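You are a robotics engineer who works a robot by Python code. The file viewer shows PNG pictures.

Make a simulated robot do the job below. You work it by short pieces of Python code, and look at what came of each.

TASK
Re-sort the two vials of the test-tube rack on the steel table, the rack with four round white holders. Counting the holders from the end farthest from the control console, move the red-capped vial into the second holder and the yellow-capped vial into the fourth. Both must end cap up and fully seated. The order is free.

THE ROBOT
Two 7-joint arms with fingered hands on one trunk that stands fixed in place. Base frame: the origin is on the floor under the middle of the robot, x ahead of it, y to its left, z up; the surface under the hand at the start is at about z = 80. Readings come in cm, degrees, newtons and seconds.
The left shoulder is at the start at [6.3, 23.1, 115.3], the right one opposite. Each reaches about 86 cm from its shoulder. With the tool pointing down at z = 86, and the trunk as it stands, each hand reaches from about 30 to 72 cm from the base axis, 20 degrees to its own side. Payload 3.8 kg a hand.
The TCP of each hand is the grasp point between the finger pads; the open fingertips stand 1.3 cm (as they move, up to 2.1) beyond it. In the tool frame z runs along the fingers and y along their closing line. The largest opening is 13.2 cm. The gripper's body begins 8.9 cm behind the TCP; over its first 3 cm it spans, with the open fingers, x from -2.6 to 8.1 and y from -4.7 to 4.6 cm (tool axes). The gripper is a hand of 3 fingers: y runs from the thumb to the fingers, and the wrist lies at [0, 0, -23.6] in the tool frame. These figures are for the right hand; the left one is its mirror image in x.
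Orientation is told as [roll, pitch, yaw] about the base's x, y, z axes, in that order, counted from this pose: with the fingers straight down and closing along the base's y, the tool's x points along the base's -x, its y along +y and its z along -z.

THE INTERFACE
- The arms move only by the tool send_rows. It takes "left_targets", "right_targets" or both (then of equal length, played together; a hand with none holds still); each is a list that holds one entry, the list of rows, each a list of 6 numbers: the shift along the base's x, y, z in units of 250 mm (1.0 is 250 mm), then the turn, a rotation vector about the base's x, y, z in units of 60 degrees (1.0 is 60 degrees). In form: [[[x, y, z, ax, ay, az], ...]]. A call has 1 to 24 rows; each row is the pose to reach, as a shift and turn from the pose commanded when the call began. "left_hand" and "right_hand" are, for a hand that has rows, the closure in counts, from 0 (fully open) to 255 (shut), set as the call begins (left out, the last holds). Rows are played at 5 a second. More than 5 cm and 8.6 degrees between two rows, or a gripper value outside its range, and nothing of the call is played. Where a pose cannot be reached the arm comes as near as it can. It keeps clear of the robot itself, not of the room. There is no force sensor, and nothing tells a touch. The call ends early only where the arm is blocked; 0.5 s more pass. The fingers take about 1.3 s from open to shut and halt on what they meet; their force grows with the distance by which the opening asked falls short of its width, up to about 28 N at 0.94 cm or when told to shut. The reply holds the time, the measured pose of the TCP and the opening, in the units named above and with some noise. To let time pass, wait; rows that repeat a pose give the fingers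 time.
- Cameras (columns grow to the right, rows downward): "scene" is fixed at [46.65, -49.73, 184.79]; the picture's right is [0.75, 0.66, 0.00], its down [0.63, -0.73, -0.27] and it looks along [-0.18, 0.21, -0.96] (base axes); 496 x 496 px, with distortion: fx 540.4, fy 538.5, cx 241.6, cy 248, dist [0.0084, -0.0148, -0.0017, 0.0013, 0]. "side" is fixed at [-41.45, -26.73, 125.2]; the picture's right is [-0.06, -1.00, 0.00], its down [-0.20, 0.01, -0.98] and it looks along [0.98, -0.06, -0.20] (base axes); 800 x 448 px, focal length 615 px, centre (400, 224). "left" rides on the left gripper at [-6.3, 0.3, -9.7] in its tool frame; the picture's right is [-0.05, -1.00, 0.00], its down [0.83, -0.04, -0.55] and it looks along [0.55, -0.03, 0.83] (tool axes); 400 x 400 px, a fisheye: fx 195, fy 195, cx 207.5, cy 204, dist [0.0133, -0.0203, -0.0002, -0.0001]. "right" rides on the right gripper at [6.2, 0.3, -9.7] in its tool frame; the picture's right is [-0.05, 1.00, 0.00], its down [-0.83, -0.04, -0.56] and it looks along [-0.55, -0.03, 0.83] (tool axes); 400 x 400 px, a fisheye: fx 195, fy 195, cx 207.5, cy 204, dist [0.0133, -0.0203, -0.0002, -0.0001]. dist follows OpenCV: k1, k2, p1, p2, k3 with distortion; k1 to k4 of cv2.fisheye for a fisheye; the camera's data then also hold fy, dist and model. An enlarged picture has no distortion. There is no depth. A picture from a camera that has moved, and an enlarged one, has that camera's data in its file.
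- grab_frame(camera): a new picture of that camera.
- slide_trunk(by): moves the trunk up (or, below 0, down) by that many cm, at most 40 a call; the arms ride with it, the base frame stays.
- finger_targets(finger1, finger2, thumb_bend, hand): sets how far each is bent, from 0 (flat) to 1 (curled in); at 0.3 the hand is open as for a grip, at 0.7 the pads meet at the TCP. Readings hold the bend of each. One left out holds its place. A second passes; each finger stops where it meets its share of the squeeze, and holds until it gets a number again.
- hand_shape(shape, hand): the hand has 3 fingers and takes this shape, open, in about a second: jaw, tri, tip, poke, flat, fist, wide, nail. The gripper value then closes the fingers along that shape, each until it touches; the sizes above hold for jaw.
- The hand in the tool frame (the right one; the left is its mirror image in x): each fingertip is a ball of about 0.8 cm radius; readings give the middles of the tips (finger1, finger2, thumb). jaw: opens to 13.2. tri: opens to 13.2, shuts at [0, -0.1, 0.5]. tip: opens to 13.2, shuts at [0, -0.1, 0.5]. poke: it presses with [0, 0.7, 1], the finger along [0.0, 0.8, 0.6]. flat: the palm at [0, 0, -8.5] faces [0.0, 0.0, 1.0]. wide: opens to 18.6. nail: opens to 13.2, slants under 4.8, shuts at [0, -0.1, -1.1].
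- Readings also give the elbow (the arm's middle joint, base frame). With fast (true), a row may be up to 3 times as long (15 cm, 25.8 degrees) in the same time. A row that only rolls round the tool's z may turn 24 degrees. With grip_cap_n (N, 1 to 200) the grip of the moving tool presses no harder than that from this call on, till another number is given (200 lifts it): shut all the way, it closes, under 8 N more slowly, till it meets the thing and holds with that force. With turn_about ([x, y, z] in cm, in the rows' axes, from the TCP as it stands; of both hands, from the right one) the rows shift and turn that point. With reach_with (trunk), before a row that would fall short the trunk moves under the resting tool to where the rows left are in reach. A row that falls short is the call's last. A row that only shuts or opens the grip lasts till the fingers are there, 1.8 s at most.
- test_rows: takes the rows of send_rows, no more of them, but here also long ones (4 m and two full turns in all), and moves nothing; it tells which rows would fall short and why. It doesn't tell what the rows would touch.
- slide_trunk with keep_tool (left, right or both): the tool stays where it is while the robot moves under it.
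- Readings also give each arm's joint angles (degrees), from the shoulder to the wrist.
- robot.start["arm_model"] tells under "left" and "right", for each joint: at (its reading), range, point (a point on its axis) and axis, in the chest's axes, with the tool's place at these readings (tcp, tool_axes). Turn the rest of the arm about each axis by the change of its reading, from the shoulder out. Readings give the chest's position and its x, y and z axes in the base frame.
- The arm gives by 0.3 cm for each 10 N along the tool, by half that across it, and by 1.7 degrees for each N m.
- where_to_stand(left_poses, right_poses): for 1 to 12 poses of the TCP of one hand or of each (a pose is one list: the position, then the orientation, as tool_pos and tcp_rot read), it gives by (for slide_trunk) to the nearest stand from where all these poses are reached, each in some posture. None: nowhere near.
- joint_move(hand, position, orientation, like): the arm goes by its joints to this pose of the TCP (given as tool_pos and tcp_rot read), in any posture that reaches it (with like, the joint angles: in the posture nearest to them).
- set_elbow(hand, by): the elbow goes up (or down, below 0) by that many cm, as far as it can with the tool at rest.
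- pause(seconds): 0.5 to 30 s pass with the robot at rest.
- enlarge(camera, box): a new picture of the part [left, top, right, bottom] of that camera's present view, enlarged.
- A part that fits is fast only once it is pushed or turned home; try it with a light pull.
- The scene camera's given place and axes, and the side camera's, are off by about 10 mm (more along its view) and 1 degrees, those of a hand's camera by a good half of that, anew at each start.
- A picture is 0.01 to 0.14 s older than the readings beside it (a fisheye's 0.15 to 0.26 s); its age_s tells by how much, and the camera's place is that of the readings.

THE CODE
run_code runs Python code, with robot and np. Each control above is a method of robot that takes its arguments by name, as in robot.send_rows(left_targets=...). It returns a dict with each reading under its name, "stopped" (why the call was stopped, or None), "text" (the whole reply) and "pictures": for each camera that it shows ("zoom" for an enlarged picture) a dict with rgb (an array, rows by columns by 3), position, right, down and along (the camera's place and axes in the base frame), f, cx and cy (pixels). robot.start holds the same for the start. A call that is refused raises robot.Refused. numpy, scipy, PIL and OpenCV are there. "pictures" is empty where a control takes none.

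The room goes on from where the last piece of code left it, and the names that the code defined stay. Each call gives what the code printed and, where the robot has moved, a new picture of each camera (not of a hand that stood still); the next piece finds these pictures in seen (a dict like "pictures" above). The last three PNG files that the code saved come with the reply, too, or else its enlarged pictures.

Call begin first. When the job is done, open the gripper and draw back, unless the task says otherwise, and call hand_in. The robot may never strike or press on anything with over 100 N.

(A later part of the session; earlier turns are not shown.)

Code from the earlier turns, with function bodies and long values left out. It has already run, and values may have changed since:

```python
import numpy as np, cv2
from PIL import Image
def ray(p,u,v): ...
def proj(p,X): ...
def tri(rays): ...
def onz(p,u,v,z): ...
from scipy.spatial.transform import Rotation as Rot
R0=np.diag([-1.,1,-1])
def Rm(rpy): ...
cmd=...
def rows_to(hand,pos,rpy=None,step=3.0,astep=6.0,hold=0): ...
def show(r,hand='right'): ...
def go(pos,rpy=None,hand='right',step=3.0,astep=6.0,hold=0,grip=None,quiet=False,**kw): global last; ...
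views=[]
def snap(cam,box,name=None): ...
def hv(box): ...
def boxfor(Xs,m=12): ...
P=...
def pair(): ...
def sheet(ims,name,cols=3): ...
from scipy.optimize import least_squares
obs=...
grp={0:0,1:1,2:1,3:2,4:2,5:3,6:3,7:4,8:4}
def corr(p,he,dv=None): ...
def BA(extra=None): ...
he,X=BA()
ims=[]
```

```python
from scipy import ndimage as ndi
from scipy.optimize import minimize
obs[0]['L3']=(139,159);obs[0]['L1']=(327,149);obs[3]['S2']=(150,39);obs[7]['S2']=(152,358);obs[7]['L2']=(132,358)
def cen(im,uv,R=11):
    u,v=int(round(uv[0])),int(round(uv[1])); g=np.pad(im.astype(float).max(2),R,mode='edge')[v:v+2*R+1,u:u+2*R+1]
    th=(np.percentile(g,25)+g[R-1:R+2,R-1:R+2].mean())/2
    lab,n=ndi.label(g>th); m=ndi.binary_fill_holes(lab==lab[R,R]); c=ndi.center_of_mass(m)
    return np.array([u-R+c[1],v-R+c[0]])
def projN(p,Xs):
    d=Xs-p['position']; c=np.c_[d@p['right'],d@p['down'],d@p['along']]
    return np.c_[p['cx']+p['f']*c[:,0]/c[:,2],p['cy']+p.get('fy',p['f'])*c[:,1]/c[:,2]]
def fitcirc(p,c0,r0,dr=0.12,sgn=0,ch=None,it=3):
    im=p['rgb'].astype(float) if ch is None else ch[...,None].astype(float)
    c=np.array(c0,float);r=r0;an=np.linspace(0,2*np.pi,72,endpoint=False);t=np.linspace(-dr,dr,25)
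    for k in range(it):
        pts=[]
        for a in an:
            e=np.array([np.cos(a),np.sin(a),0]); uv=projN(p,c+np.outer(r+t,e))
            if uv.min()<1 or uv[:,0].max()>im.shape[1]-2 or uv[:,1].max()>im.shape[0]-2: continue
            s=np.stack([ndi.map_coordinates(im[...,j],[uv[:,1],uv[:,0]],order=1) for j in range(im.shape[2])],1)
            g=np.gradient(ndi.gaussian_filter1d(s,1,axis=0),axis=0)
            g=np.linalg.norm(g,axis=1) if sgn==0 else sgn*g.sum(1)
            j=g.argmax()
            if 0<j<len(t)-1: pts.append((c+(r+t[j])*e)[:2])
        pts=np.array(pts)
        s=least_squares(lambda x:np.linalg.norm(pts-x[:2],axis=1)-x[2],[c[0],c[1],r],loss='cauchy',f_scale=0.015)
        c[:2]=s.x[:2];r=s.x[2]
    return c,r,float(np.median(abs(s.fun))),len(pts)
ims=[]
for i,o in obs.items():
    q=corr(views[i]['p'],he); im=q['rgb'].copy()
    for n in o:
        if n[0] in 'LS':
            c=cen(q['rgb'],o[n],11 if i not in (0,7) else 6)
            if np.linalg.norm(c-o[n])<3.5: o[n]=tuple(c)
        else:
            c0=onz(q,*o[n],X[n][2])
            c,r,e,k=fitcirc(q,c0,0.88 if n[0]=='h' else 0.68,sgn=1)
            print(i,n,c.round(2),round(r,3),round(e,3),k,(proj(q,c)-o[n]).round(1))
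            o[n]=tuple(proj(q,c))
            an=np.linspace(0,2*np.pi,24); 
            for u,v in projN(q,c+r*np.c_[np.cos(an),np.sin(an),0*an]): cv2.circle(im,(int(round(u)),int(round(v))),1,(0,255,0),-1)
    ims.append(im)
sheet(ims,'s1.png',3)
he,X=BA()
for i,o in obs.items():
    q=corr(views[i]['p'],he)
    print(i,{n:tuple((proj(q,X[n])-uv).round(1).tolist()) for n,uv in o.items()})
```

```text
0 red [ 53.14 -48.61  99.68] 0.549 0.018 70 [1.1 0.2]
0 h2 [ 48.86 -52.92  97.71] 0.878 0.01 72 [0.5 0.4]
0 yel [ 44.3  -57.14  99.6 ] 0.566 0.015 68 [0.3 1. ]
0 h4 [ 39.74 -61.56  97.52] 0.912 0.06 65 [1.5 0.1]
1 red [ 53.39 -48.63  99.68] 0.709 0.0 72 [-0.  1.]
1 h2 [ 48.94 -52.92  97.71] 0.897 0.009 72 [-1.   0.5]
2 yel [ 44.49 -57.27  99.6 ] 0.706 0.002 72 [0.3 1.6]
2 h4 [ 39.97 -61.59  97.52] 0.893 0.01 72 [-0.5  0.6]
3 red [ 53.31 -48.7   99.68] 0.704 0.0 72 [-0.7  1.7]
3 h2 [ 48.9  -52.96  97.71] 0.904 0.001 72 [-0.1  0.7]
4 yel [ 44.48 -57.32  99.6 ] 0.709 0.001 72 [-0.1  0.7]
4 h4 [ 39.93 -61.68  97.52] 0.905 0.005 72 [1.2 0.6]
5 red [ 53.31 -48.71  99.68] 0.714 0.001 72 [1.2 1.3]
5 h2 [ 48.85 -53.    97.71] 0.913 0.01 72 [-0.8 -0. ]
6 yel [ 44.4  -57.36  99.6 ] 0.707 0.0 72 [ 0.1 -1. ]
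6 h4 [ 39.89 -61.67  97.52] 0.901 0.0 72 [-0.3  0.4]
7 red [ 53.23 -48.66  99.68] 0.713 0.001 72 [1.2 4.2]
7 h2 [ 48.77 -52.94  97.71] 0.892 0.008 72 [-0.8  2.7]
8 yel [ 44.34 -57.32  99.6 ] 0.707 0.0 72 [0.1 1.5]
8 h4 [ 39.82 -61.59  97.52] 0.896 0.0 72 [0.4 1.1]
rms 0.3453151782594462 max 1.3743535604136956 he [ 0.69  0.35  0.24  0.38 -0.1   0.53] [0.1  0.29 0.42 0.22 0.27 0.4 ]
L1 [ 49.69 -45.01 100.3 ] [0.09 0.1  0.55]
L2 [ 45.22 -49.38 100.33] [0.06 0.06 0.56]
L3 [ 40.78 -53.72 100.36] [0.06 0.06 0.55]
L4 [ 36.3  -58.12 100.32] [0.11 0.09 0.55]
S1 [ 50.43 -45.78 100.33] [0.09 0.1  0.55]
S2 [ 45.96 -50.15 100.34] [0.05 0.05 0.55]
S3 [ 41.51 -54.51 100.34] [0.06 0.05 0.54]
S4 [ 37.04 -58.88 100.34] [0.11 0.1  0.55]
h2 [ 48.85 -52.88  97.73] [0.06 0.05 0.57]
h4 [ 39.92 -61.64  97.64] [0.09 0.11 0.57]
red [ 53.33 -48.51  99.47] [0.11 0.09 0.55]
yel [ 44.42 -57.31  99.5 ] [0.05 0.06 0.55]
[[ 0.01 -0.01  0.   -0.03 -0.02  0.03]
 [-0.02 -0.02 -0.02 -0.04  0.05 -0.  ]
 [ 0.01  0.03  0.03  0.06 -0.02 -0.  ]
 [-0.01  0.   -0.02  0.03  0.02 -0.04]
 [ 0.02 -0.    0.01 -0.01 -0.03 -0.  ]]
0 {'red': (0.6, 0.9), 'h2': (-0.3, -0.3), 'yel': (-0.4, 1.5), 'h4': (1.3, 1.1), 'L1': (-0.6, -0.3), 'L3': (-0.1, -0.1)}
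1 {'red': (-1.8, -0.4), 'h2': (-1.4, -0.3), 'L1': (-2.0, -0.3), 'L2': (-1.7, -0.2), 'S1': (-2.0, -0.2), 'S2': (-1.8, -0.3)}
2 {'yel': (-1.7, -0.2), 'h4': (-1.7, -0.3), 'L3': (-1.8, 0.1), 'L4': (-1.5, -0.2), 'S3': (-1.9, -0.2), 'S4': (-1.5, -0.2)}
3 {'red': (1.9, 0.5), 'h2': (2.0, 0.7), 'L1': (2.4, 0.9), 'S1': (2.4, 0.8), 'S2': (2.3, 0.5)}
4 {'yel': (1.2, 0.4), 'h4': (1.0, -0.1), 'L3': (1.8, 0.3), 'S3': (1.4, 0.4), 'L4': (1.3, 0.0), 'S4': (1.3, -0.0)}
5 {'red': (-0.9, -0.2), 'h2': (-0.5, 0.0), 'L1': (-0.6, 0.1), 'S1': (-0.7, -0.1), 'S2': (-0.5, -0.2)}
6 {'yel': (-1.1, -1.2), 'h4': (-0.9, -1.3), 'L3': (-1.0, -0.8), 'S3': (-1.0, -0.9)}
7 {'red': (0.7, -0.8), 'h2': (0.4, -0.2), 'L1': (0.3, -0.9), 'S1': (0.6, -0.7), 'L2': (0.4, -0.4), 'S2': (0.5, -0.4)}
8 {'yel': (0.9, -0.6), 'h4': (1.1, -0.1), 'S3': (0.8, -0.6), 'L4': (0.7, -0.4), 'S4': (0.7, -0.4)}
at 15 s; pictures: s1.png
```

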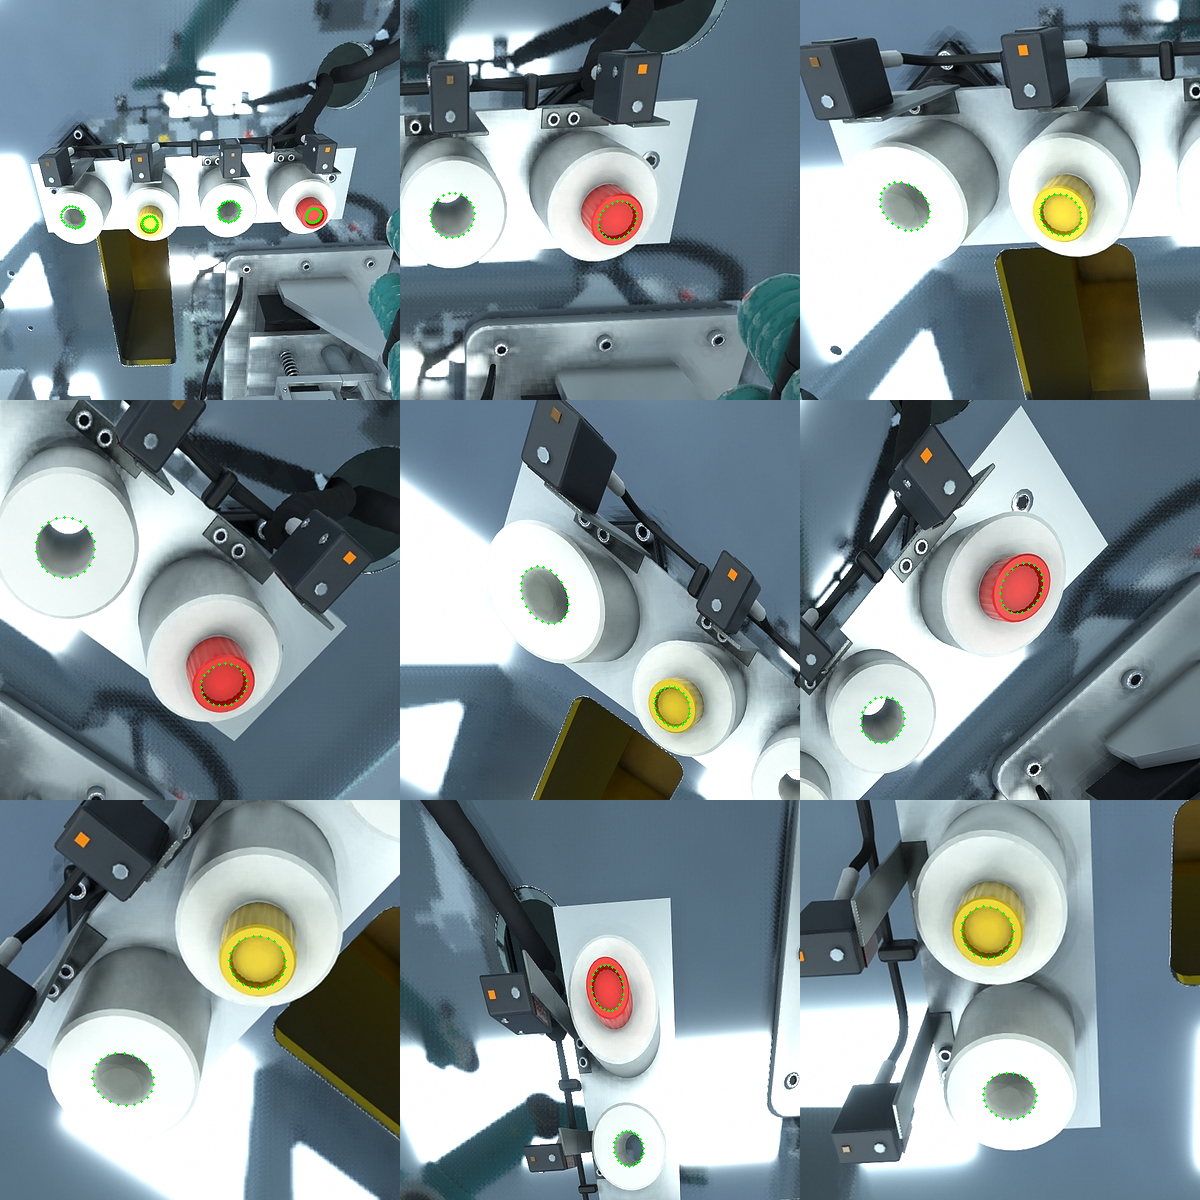

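```python
go([45,-55,112],[0,0,-45],hold=1)
def tilt(rv,yaw=-45):
    R=Rot.from_rotvec(rv,degrees=True).as_matrix()@Rm([0,0,yaw])
    return Rot.from_matrix(R@R0.T).as_euler('xyz',degrees=True)
u=np.array([np.cos(np.radians(44.4)),np.sin(np.radians(44.4)),0]); w=np.array([u[1],-u[0],0])  # u along rack toward holder 1, w away from the robot
P={k:X[k] for k in P}
n0=len(views)
go([44,-52,111],tilt(u*25),hold=1); pair()
go([45,-56,112],tilt(w*22),hold=1); pair()
go([45,-55,112],[0,0,-45],hold=1)
def autoobs(i,names):
    q=corr(views[i]['p'],he); o={}
    for n in names:
        uv=proj(q,X[n])
        if uv.min()<22 or uv.max()>378: continue
        if n[0] in 'LS':
            g=q['rgb'].astype(float); u0,v0=uv.round().astype(int); R=12
            sc=(g[...,0]-g[...,2]) if n[0]=='L' else g.min(2)
            s=ndi.gaussian_filter(sc,2)[v0-R:v0+R+1,u0-R:u0+R+1]; j=np.unravel_index(s.argmax(),s.shape)
            o[n]=tuple(cen(q['rgb'],(u0-R+j[1],v0-R+j[0]),10))
    return o
ims=[]
for i in range(n0,len(views)):
    o=autoobs(i,[n for n in X if n[0] in 'LS']); obs[i]=o; grp[i]=5+(i-n0)//2
    im=views[i]['p']['rgb'].copy()
    for n,uv in o.items(): cv2.circle(im,(int(round(uv[0])),int(round(uv[1]))),2,(0,255,0),-1)
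    ims.append(im)
sheet(ims,'s1.png',2)
```

```text
t 18.7 stopped None pos [45.0, -55.02, 112.16] rot [0.1, -0.1, -45.0] gap 13.1 J [138.8, 32.6, 102.8, 70.6, 60.8, 97.2, 60.7] elb [34.82, -27.52, 130.75]
t 20.5 stopped None pos [44.02, -52.0, 111.15] rot [0.6, 25.0, -44.8] gap 13.1 J [137.9, 48.9, 127.4, 43.5, 39.0, 115.7, 78.8] elb [32.36, -36.02, 130.0]
9 {'position': array([ 43.23, -50.74, 122.56]), 'right': array([ 0.7389,  0.6737, -0.015 ]), 'down': array([ 0.6674, -0.7286,  0.1545]), 'along': array([ 0.0932, -0.1241, -0.9879]), 'f': 673.7, 'cx': 8.8, 'cy': 154.7, 'age_s': 0.181} [ 44.02 -52.   111.15] [0.6, 25.0, -44.8]
10 {'position': array([ 43.23, -50.74, 122.56]), 'right': array([ 0.7389,  0.6737, -0.015 ]), 'down': array([ 0.6674, -0.7286,  0.1545]), 'along': array([ 0.0932, -0.1241, -0.9879]), 'f': 727.0, 'cx': 401.8, 'cy': 136.9, 'age_s': 0.181} [ 44.02 -52.   111.15] [0.6, 25.0, -44.8]
t 22.8 stopped None pos [45.16, -55.98, 112.15] rot [21.9, -0.3, -45.1] gap 13.1 J [153.1, 48.1, 118.8, 70.5, 55.5, 90.5, 61.5] elb [27.92, -34.42, 136.57]
11 {'position': array([ 38.33, -53.95, 121.06]), 'right': array([0.693 , 0.6169, 0.3733]), 'down': array([ 0.4091, -0.7627,  0.5011]), 'along': array([ 0.5938, -0.1945, -0.7808]), 'f': 631.6, 'cx': 127.6, 'cy': 448.5, 'age_s': 0.176} [ 45.16 -55.98 112.15] [21.9, -0.3, -45.1]
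12 {'position': array([ 38.33, -53.95, 121.06]), 'right': array([0.693 , 0.6169, 0.3733]), 'down': array([ 0.4091, -0.7627,  0.5011]), 'along': array([ 0.5938, -0.1945, -0.7808]), 'f': 531.0, 'cx': 472.4, 'cy': 372.6, 'age_s': 0.176} [ 45.16 -55.98 112.15] [21.9, -0.3, -45.1]
t 24.7 stopped None pos [45.02, -54.95, 111.99] rot [0.2, 0.1, -45.1] gap 13.1 J [146.4, 35.4, 114.5, 70.5, 48.4, 88.8, 66.7] elb [31.89, -28.14, 134.32]
at 25 s; pictures: scene, right, side, s1.png
```

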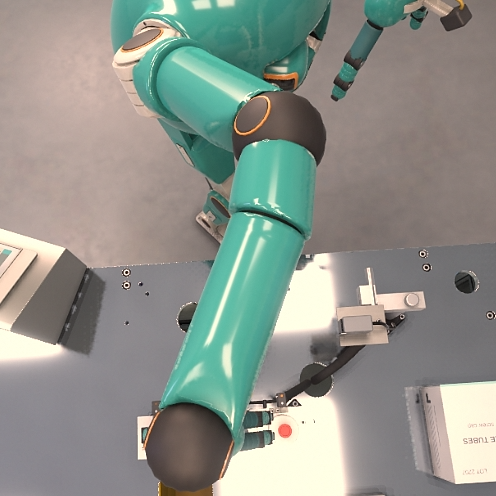

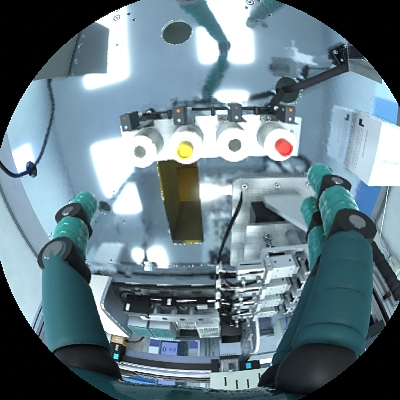

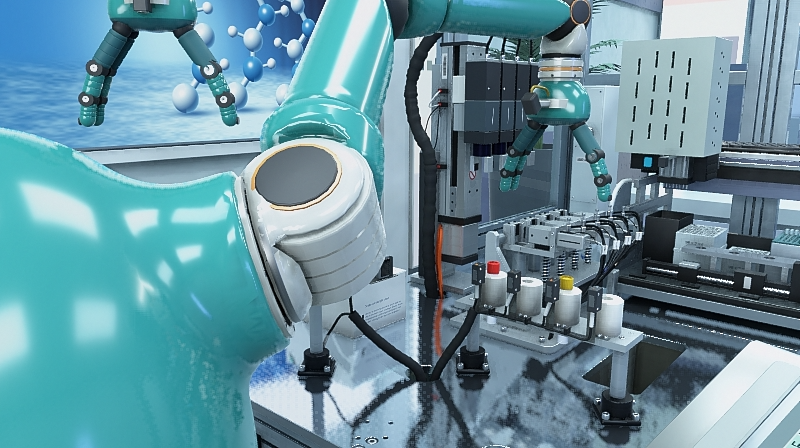

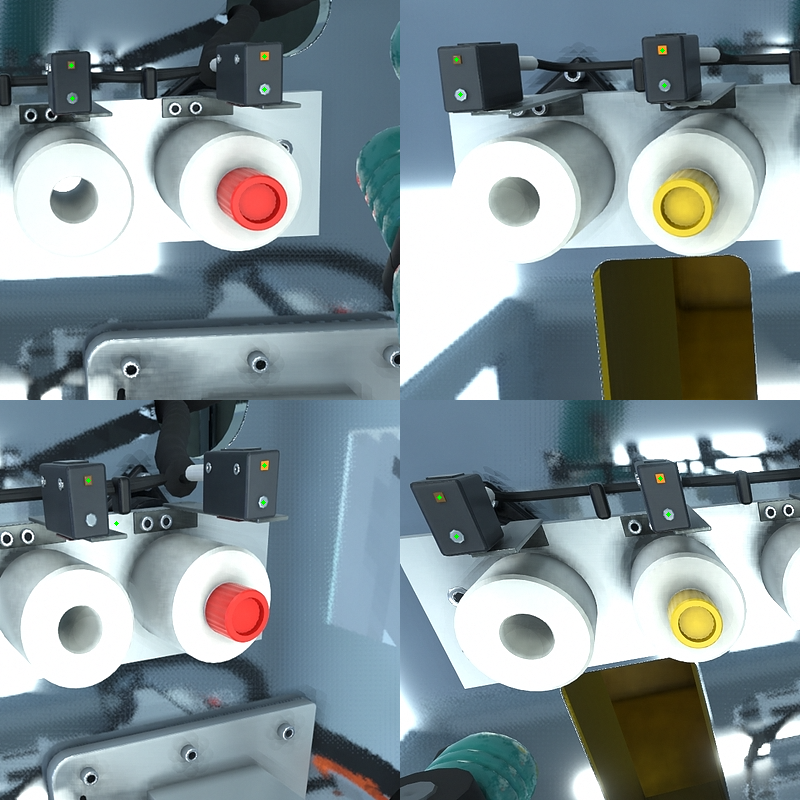

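```python
obs[11].pop('S2')
for n in ('red','yel'): obs[0].pop(n)
obs[0].pop('h4')
he,X=BA()
# look straight down each empty hole
def campos_tcp(target_xy,z,yaw=-45.6):
    R=Rm([0,0,yaw]); q=corr(views[1]['p'],he); off=Rm(views[1]['rot']).T@(q['position']-views[1]['pos'])
    o=R@off; return np.array([target_xy[0]-o[0],target_xy[1]-o[1],z]),off
t,off=campos_tcp(X['h4'],110); print(t,off)
go(t,[0,0,-45.6],hold=1); robot.pause(seconds=0.6)
p=hv(boxfor([X['h4']],34))
s0,_=snap('side',[465,250,645,380])
print({a:b for a,b in s0.items() if a!='rgb'})
```

```text
rms 0.3155907050283358 max 1.9251810176556894 he [ 0.65 -0.06  0.96  0.51  0.06  0.39] [0.08 0.09 0.12 0.17 0.21 0.27]
L1 [ 49.66 -45.04  99.53] [0.07 0.1  0.18]
L2 [ 45.22 -49.41  99.57] [0.05 0.06 0.18]
L3 [ 40.8  -53.77  99.55] [0.05 0.04 0.18]
L4 [ 36.38 -58.14  99.62] [0.09 0.07 0.18]
S1 [ 50.39 -45.81  99.59] [0.07 0.09 0.19]
S2 [ 45.96 -50.17  99.63] [0.04 0.05 0.2 ]
S3 [ 41.55 -54.53  99.62] [0.05 0.04 0.17]
S4 [ 37.13 -58.9   99.63] [0.08 0.07 0.18]
h2 [ 48.85 -52.88  96.97] [0.06 0.05 0.24]
h4 [ 40.01 -61.61  96.97] [0.07 0.1  0.22]
red [ 53.29 -48.52  98.76] [0.1  0.08 0.21]
yel [ 44.46 -57.31  98.8 ] [0.04 0.05 0.19]
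[[-0.   -0.02 -0.   -0.04  0.01 -0.01]
 [-0.02 -0.03 -0.01 -0.06  0.04  0.03]
 [ 0.01  0.02  0.03  0.05 -0.03  0.03]
 [-0.01 -0.01 -0.01 -0.    0.01 -0.01]
 [ 0.03  0.    0.02 -0.01 -0.03 -0.02]
 [-0.01  0.02 -0.04  0.07  0.01 -0.02]
 [-0.01  0.01  0.02  0.02  0.01 -0.01]]
[ 43.32790765 -66.40635051 110.        ] [ 5.74579079  0.98895556 -8.99728061]
t 26.0 stopped None pos [43.47, -66.3, 110.15] rot [0.1, -0.1, -45.6] gap 13.1 J [136.1, 56.3, 115.3, 43.5, 50.3, 94.3, 67.8] elb [30.05, -40.06, 129.58]
13 {'position': array([ 39.25, -61.7 , 119.71]), 'right': array([0.7495, 0.662 , 0.0022]), 'down': array([ 0.5489, -0.6232,  0.5571]), 'along': array([ 0.3702, -0.4163, -0.8305]), 'f': 765.2, 'cx': 177.0, 'cy': 722.9, 'age_s': 0.186} [ 43.47 -66.3  110.15] [0.1, -0.1, -45.6]
{'position': array([-41.45, -26.73, 125.2 ]), 'right': array([-0.0583, -0.9983,  0.    ]), 'down': array([-0.1974,  0.0115, -0.9803]), 'along': array([ 0.9786, -0.0572, -0.1978]), 'f': 2120.9, 'cx': -134.2, 'cy': -89.6, 'age_s': 0.073}
at 27 s; pictures: scene, right, side, 059_zoom.png, 060_zoom.png
```

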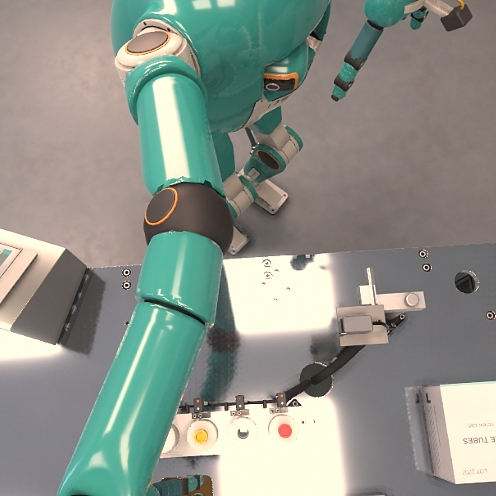

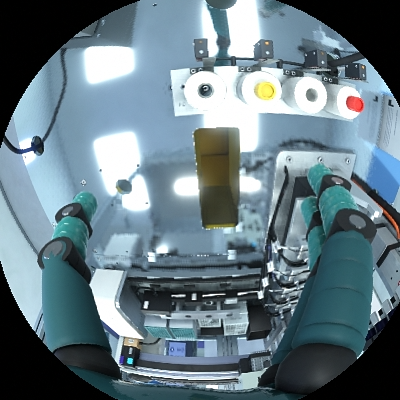

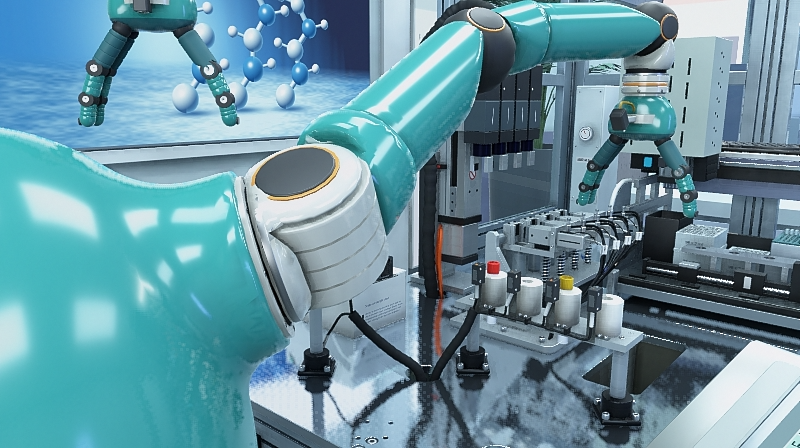

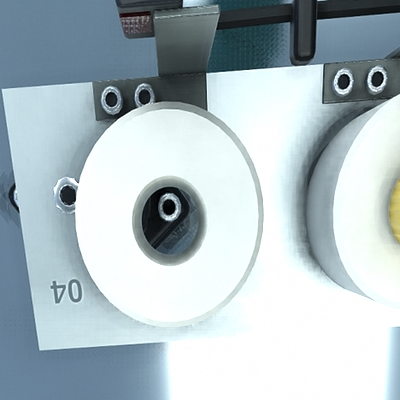

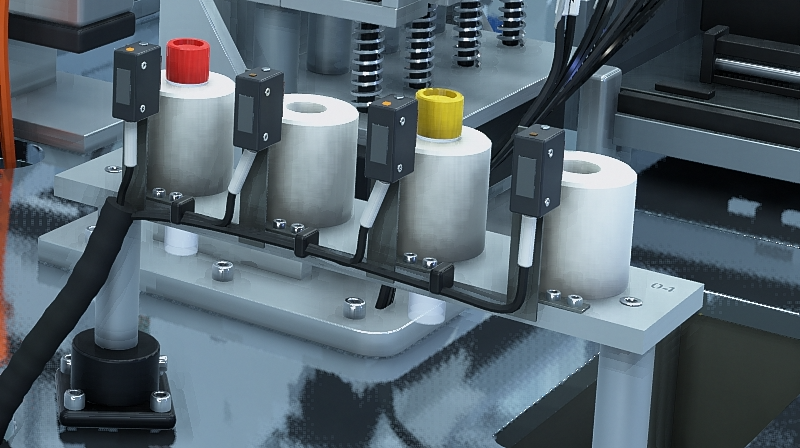

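```python
YAW=-45.4
def meas(n=3):
    ps=[];rs=[]
    for _ in range(n):
        r=robot.pause(seconds=0.5); ps.append(r['right_tool_pos']); rs.append(r['right_tcp_rot'])
    return np.mean(ps,0),np.mean(rs,0),r
def cmd_rpy(): return Rot.from_matrix(cmd['right'][1]@R0.T).as_euler('xyz',degrees=True)
def fine(pos,rpy,it=3,tol=0.04,atol=0.12):
    pos=np.array(pos,float);rpy=np.array(rpy,float)
    for k in range(it+1):
        p,a,r=meas(2); e=pos-p; ea=rpy-a
        print('  err',e.round(2),ea.round(2))
        if (abs(e).max()<tol and abs(ea[:2]).max()<atol) or k==it: break
        go(cmd['right'][0]+e*0.9,cmd_rpy()+ea*0.9,quiet=True)
    return p,a
ty=Rm([0,0,YAW])[:,1]; tx=Rm([0,0,YAW])[:,0]; print(tx,ty)
G=X['yel']-0.17*ty
r=go([G[0],G[1],110],[0,0,YAW],grip=188,hold=3); print(r['right_fingertips'])
go([G[0],G[1],102],[0,0,YAW],step=1.5,hold=1)
fine([G[0],G[1],102],[0,0,YAW])
ph,_=snap('right',[135,120,265,250]); ps,_=snap('side',[520,230,620,310])
```

```text
[-0.70215305  0.71202605  0.        ] [0.71202605 0.70215305 0.        ]
t 28.5 stopped None pos [44.55, -57.56, 110.1] rot [0.1, -0.1, -45.6] gap 3.71 J [144.1, 38.6, 114.9, 69.1, 49.4, 87.1, 65.2] elb [32.48, -30.04, 133.31]
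[[1.19, 2.56, 0.64], [-1.21, 2.58, 0.57], [0.02, -3.11, 0.39]]
t 30.1 stopped None pos [44.48, -57.44, 102.06] rot [0.1, 0.0, -45.5] gap 3.58 J [139.1, 37.1, 120.8, 77.6, 53.6, 77.1, 61.1] elb [34.02, -29.56, 130.33]
  err [-0.12  0.   -0.07] [-0.1  0.2  0.3]
  err [-0.03 -0.03 -0.  ] [-0.1  0.2 -0.4]
  err [ 0.12 -0.04 -0.02] [ 0.3 -0.2  0. ]
  err [ 0.11 -0.04 -0.02] [ 0.3 -0.2  0. ]
at 36 s; pictures: scene, right, side, 075_zoom.png, 076_zoom.png
```

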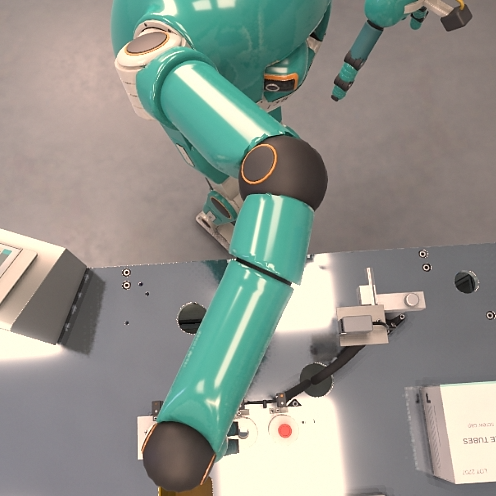

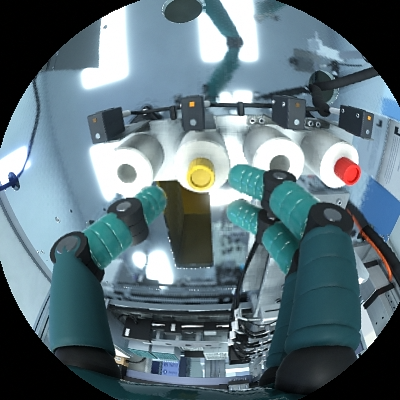

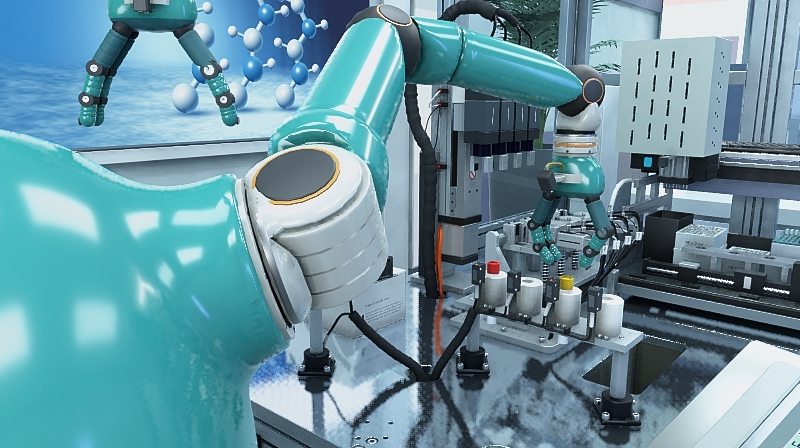

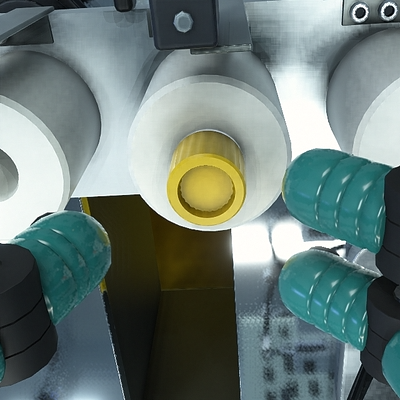

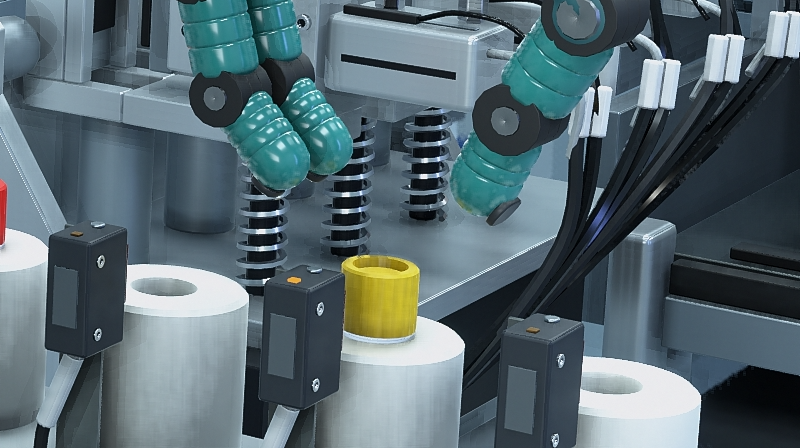

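```python
r=robot.pause(seconds=0.5)
def tipsW(r): 
    R=Rm(r['right_tcp_rot']); return [np.array(r['right_tool_pos'])+R@np.array(t) for t in r['right_fingertips']]
def circ(c,rad,n=36,nrm=(0,0,1)):
    nrm=np.array(nrm,float);nrm/=np.linalg.norm(nrm); a=np.cross(nrm,[0.3,1,0.1]);a/=np.linalg.norm(a);b=np.cross(nrm,a)
    an=np.linspace(0,2*np.pi,n,endpoint=False); return np.array(c)+rad*(np.outer(np.cos(an),a)+np.outer(np.sin(an),b))
def draw(q,sets,sc=2):
    im=cv2.resize(q['rgb'],None,fx=sc,fy=sc,interpolation=cv2.INTER_CUBIC)
    for S in sets:
        for a,b in projN(q,np.array(S)): cv2.circle(im,(int(round((a+.5)*sc-.5)),int(round((b+.5)*sc-.5))),1,(255,0,255),-1)
    return im
q=corr(ph,he); T=tipsW(r)
Image.fromarray(draw(q,[circ(t,0.8,nrm=t-q['position']) for t in T]+[circ(X['yel'],0.71),circ(X['yel'],0.96),circ([*X['yel'][:2],96.97],2.3)])).save('a.png')
print(fitcirc(q,X['yel'],0.7,sgn=1))
# side camera calibration
so=[(s0,'red',(188,44)),(s0,'h2',(305,107)),(s0,'yel',(440,94)),(s0,'h4',(579,167)),(s0,'L1',(132,49)),(s0,'L2',(251,76)),(s0,'L3',(385,103)),(s0,'L4',(534,135)),
(ps,'yel',(380,267)),(ps,'h2',(163,287)),(ps,'h4',(607,383)),(ps,'L2',(76,233)),(ps,'L3',(294,280)),(ps,'L4',(532,330))]
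so=[(p,X[n],uv) for p,n,uv in so]+[(ps,T[0],(277,160)),(ps,T[1],(323,147)),(ps,T[2],(482,185))]
def fs(x): return np.r_[np.concatenate([(proj(corr(p,x),Xn)-uv)/2 for p,Xn,uv in so]),x[:3]/1.2,x[3:]/1.0]
s=least_squares(fs,np.zeros(6)); se=s.x; print(se.round(2),(s.fun[:-6]*2).reshape(-1,2).round(1))
q=corr(ps,se)
Image.fromarray(draw(q,[circ(t,0.8,nrm=t-q['position']) for t in T]+[circ(X['yel'],0.96),circ([*X['yel'][:2],97.15],0.96),circ(X['h4'],0.9),circ(X['h2'],0.9)],1)).save('b.png')
```

```text
(array([ 44.43936491, -57.23581977,  98.79630645]), np.float64(0.7086963622501226), 0.0004176085709716171, 72)
[-0.69  0.39  1.48 -0.22  1.18 -0.02] [[-0.   0.5]
 [ 0.7  1.1]
 [-1.1  1. ]
 [-2.4  0.3]
 [-2.2  1.5]
 [ 1.4 -0.4]
 [ 0.9  1.5]
 [-1.4 -1.1]
 [-0.7 -0.6]
 [-0.1  0.7]
 [-4.   0.9]
 [ 0.3  1.8]
 [-0.8  1.8]
 [-0.5 -0.4]
 [ 0.6 -1.6]
 [ 3.5 -1.9]
 [ 4.5 -3.3]]
at 36 s; pictures: scene, side, a.png, b.png
```

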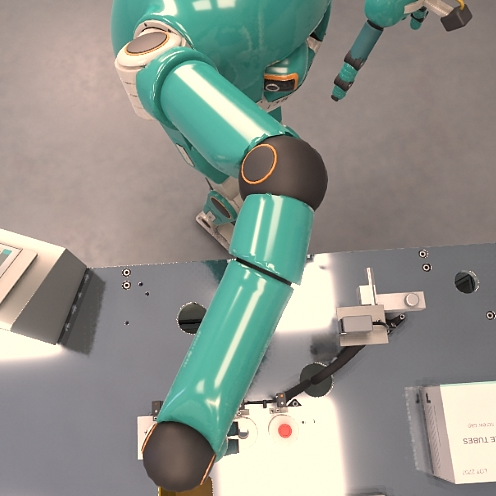

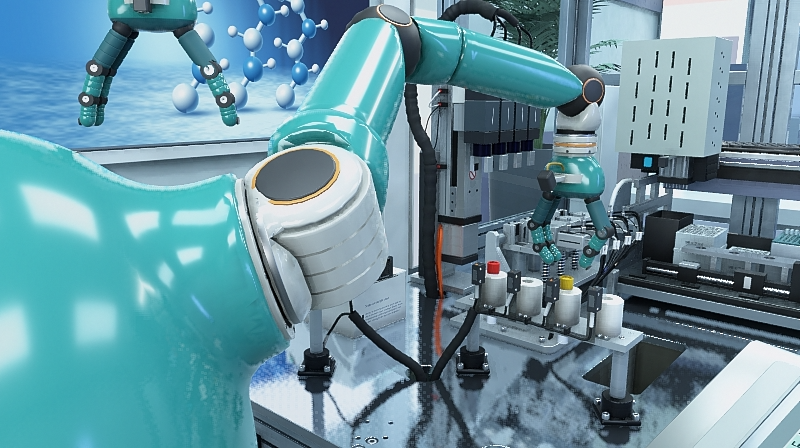

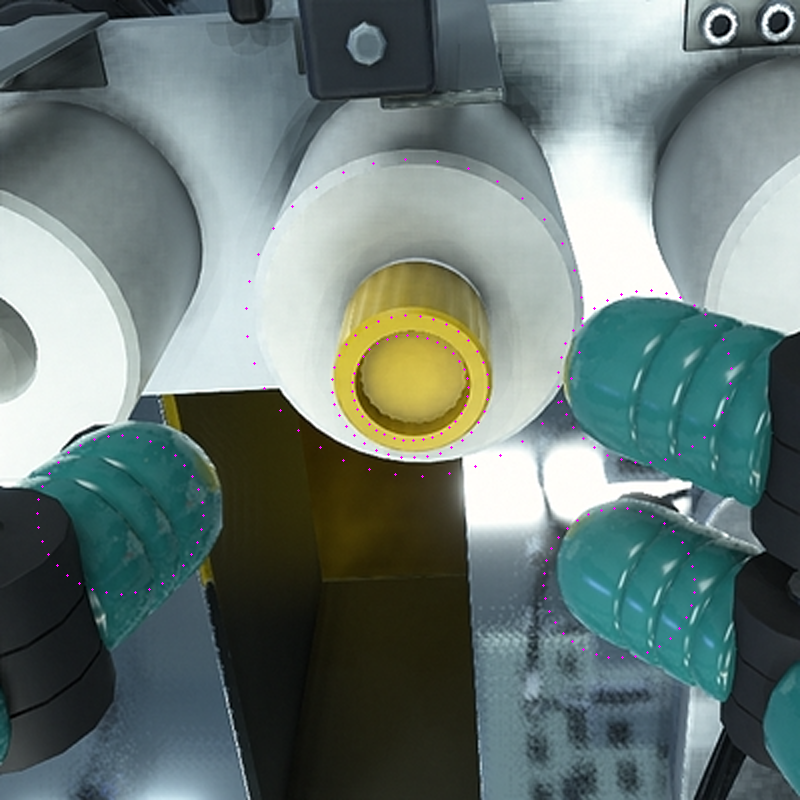

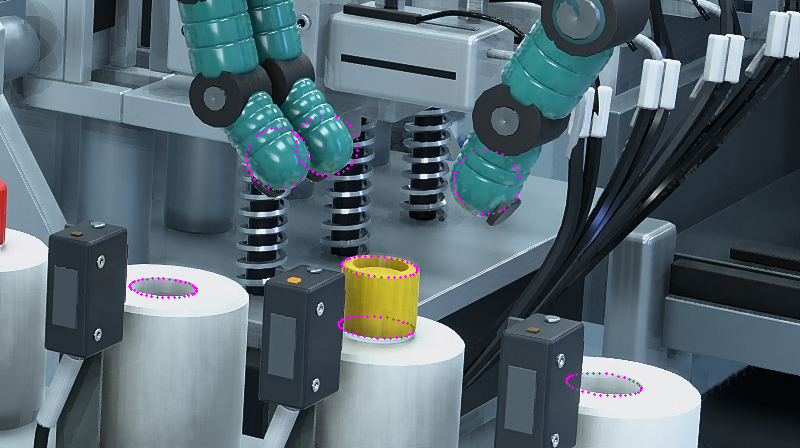

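```python
G=np.array([44.45,-57.27,0])-0.17*ty
go([G[0],G[1],98.6],[0,0,YAW],step=0.7,hold=1)
p,a,r=meas(2); print(p-G,a,r['right_fingertips'])
ph,_=snap('right',[135,130,265,260]); ps,_=snap('side',[520,240,620,320])
q=corr(ph,he); c=fitcirc(q,X['yel'],0.7,sgn=1); print(c, Rm(a).T@(c[0]-p))
```

```text
t 37.6 stopped None pos [44.32, -57.45, 98.81] rot [-0.3, -0.1, -45.4] gap 3.58 J [137.1, 37.1, 124.1, 79.7, 54.5, 72.7, 60.2] elb [34.74, -29.8, 129.59]
[-8.95557218e-03 -5.06339810e-02  9.88150000e+01] [ -0.3  -0.1 -45.4] [[1.22, 2.63, 0.45], [-1.22, 2.47, 0.53], [0.03, -2.58, 0.4]]
(array([ 44.43175542, -57.31124005,  98.79630645]), np.float64(0.6962792864525764), 0.00010101945809753987, 72) [0.01324364 0.17007739 0.01778019]
at 39 s; pictures: scene, right, side, 083_zoom.png, 084_zoom.png
```

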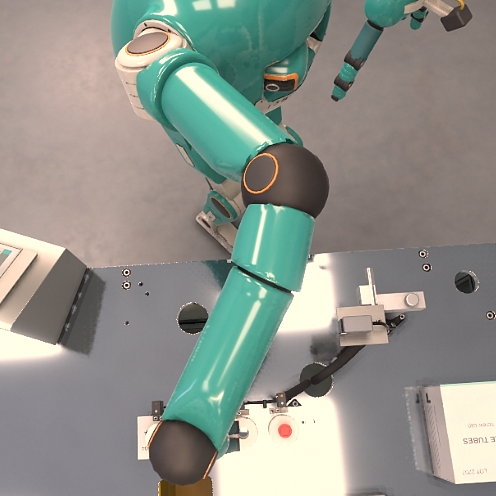

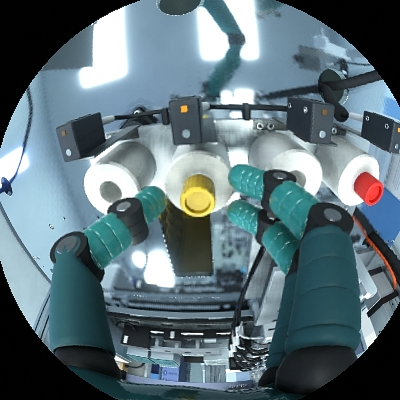

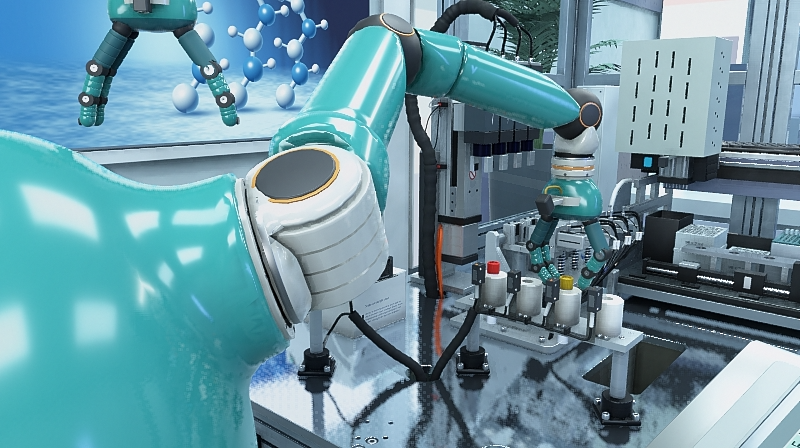

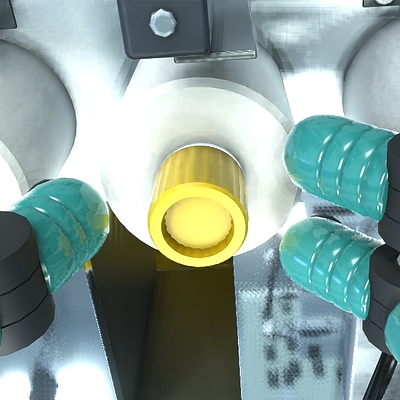

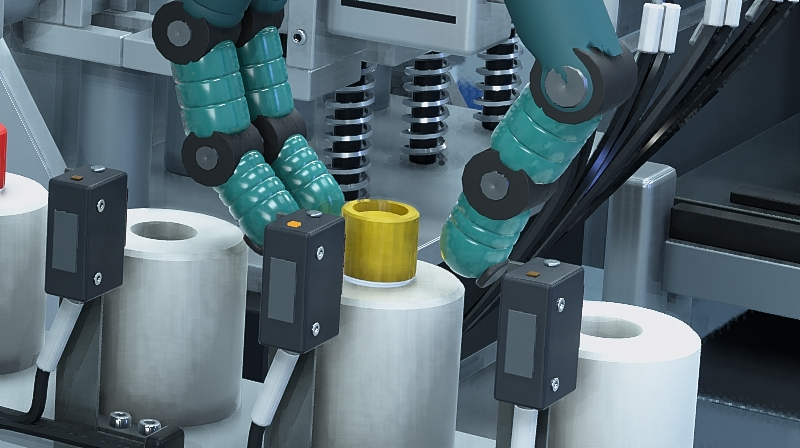

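```python
go(cmd['right'][0]+[0,0,-0.22],hold=1)
r=go(cmd['right'][0],grip=205,hold=2,grip_cap_n=7); print(r['right_fingertips'])
r=go(cmd['right'][0],grip=255,hold=6,grip_cap_n=7); print(r['right_fingertips'],r['right_bend'])
p,a,r=meas(2); print(p,a,r['right_finger_gap'],r['right_fingertips'])
ph,_=snap('right',[150,145,250,245]); ps,_=snap('side',[500,255,640,360])
q=corr(ph,he); c=fitcirc(q,X['yel'],0.7,sgn=1); print(c, Rm(a).T@(c[0]-p))
```

```text
t 39.1 stopped None pos [44.41, -57.4, 98.57] rot [-0.3, 0.0, -45.6] gap 3.58 J [136.9, 37.1, 124.2, 79.9, 54.6, 72.5, 60.1] elb [35.11, -29.7, 129.49]
t 40.7 stopped None pos [44.41, -57.39, 98.58] rot [-0.3, -0.1, -45.3] gap 2.6 J [136.9, 37.1, 124.2, 79.9, 54.6, 72.5, 60.1] elb [35.11, -29.7, 129.49]
[[1.21, 2.17, 0.47], [-1.21, 2.07, 0.66], [0.06, -2.15, 0.48]]
t 42.7 stopped None pos [44.39, -57.41, 98.59] rot [-0.3, -0.1, -45.3] gap 1.14 J [137.0, 37.1, 124.2, 79.9, 54.6, 72.5, 60.1] elb [35.11, -29.7, 129.49]
[[1.23, 1.43, 0.59], [-1.24, 1.42, 0.43], [0.0, -1.5, 0.36]] [0.67, 0.66, 0.67]
[ 44.39 -57.4   98.59] [ -0.3  -0.1 -45.3] 1.14 [[1.23, 1.43, 0.59], [-1.24, 1.42, 0.43], [0.0, -1.5, 0.36]]
(array([ 44.51844583, -57.38831064,  98.79630645]), np.float64(0.7020127239817042), 0.05145301038916239, 62) [-0.08239927  0.09844063 -0.20668122]
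at 44 s; pictures: scene, right, side, 091_zoom.png, 092_zoom.png
```

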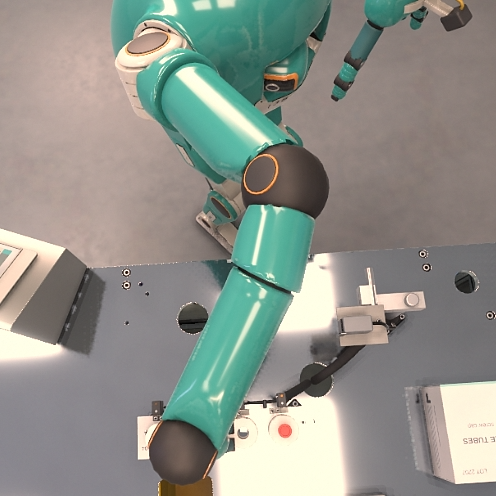

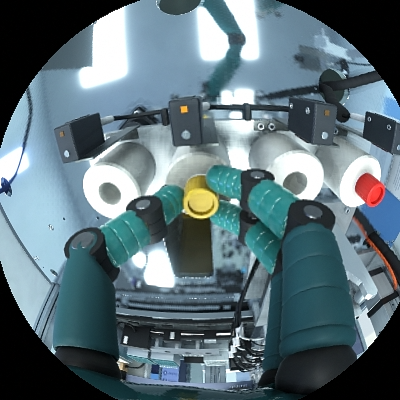

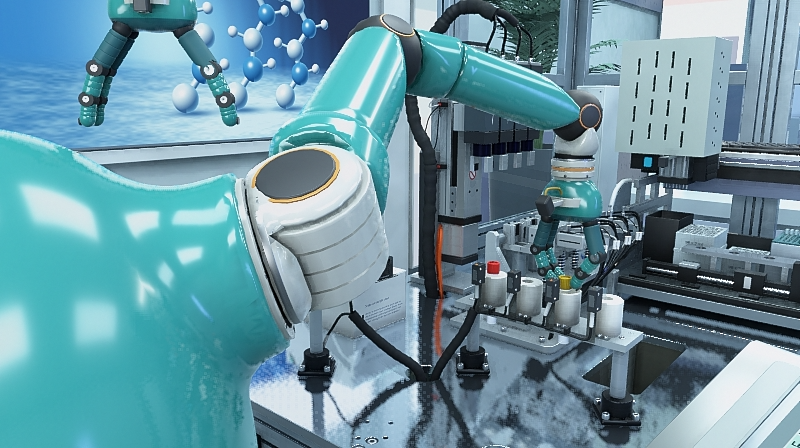

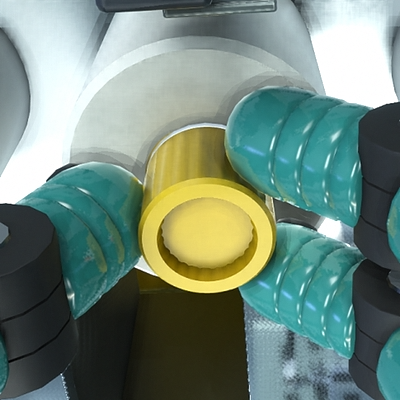

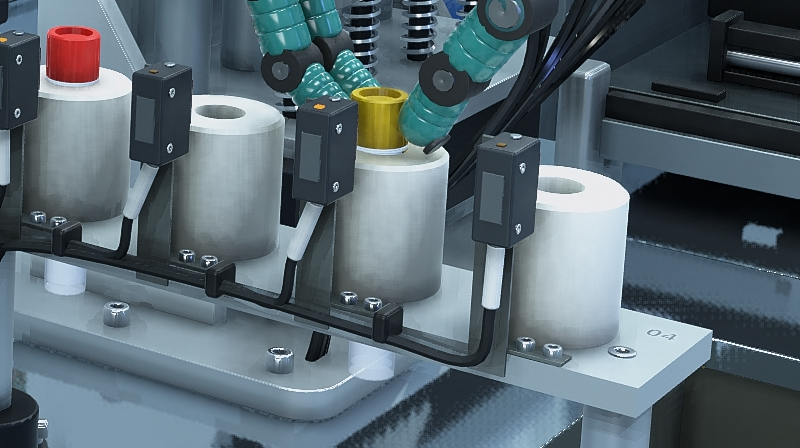

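```python
r=go(cmd['right'][0],grip=255,hold=3,grip_cap_n=10)
def capfit(ph,p,a):
    q=corr(ph,he); R=Rm(a); c=p+R@np.array([0,0.12,-0.3])
    for k in range(4):
        c,rr,e,n=fitcirc(q,c,0.705,dr=0.15,sgn=1)
        c=q['position']+(c-q['position'])*0.705/rr
    return c,R.T@(c-p),e,n
for dz in (1.5,4):
    go([*cmd['right'][0][:2],98.4+dz],step=0.4,hold=1)
    p,a,r=meas(1); ph,_=snap('right',[150,145,250,245]); print(capfit(ph,p,a))
ps,_=snap('side',[500,230,640,350])
```

```text
t 44.6 stopped None pos [44.4, -57.4, 98.58] rot [-0.3, -0.2, -45.3] gap 1.14 J [136.9, 37.1, 124.2, 79.9, 54.6, 72.5, 60.1] elb [35.11, -29.7, 129.49]
t 45.9 stopped None pos [44.24, -57.36, 99.99] rot [-0.3, -0.2, -45.3] gap 1.13 J [138.0, 37.0, 122.9, 79.2, 53.9, 74.1, 60.5] elb [34.47, -29.7, 130.2]
(array([ 44.47340516, -57.19103619, 100.21141393]), array([-0.04449784,  0.28348498, -0.24282428]), 0.00014243831205057456, 72)
t 48.1 stopped None pos [44.51, -57.42, 102.44] rot [-0.3, -0.2, -45.5] gap 1.14 J [139.6, 37.1, 120.7, 77.2, 52.7, 77.2, 61.6] elb [34.12, -29.63, 130.89]
(array([ 44.63896072, -57.22387304, 102.67370618]), array([ 0.03444887,  0.21385423, -0.23526537]), 0.00044180727830117617, 72)
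at 49 s; pictures: scene, right, side, 097_zoom.png, 100_zoom.png, 101_zoom.png
```

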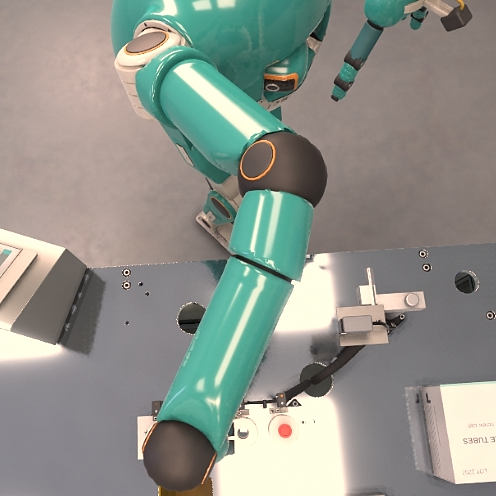

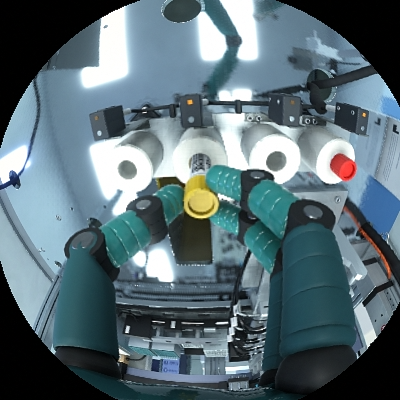

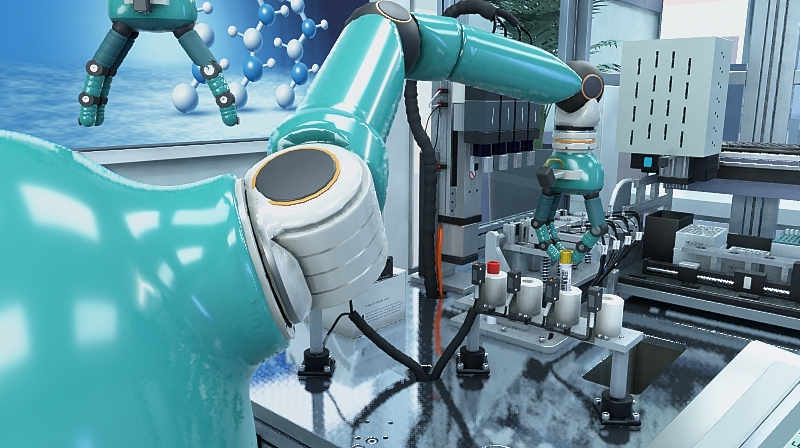

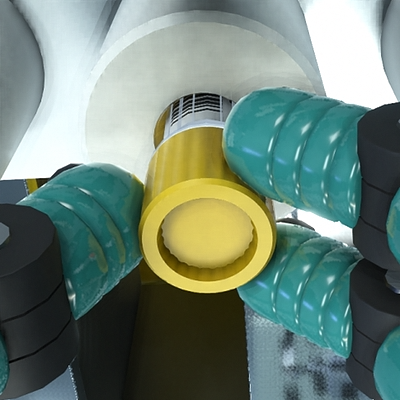

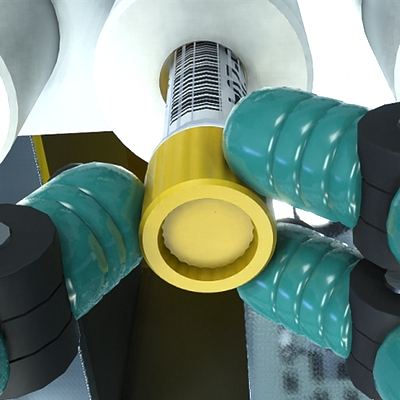

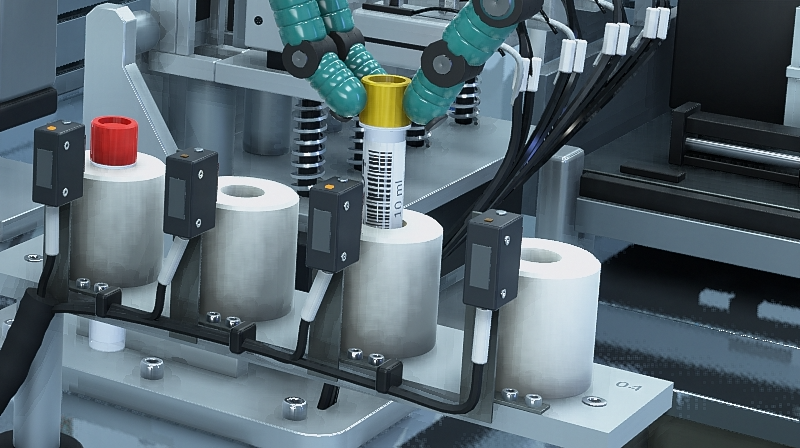

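```python
go([44.30,-57.42,109.3],[0,0,YAW],step=0.5,hold=1)
p,a,r=meas(2); print(p,a)
ph,_=snap('right',[160,110,240,190]); ps,_=snap('side',[510,205,630,305])
print({k:v for k,v in ph.items() if k!='rgb'}); print({k:v for k,v in ps.items() if k!='rgb'})
```

```text
t 52.0 stopped None pos [44.44, -57.44, 109.38] rot [-0.3, -0.2, -45.5] gap 1.04 J [144.5, 38.4, 116.0, 70.4, 48.5, 85.5, 65.1] elb [32.56, -29.78, 133.38]
[ 44.46  -57.44  109.355] [ -0.4  -0.1 -45.3]
{'position': array([ 40.25, -52.62, 119.01]), 'right': array([ 0.7477,  0.664 , -0.0043]), 'down': array([ 0.553 , -0.6192,  0.5574]), 'along': array([ 0.3674, -0.4192, -0.8302]), 'f': 866.3, 'cx': 237.6, 'cy': 461.9, 'age_s': 0.193}
{'position': array([-41.45, -26.73, 125.2 ]), 'right': array([-0.0583, -0.9983,  0.    ]), 'down': array([-0.1974,  0.0115, -0.9803]), 'along': array([ 0.9786, -0.0572, -0.1978]), 'f': 2757.1, 'cx': -361.6, 'cy': 85.1, 'age_s': 0.079}
at 53 s; pictures: scene, right, side, 106_zoom.png, 107_zoom.png
```

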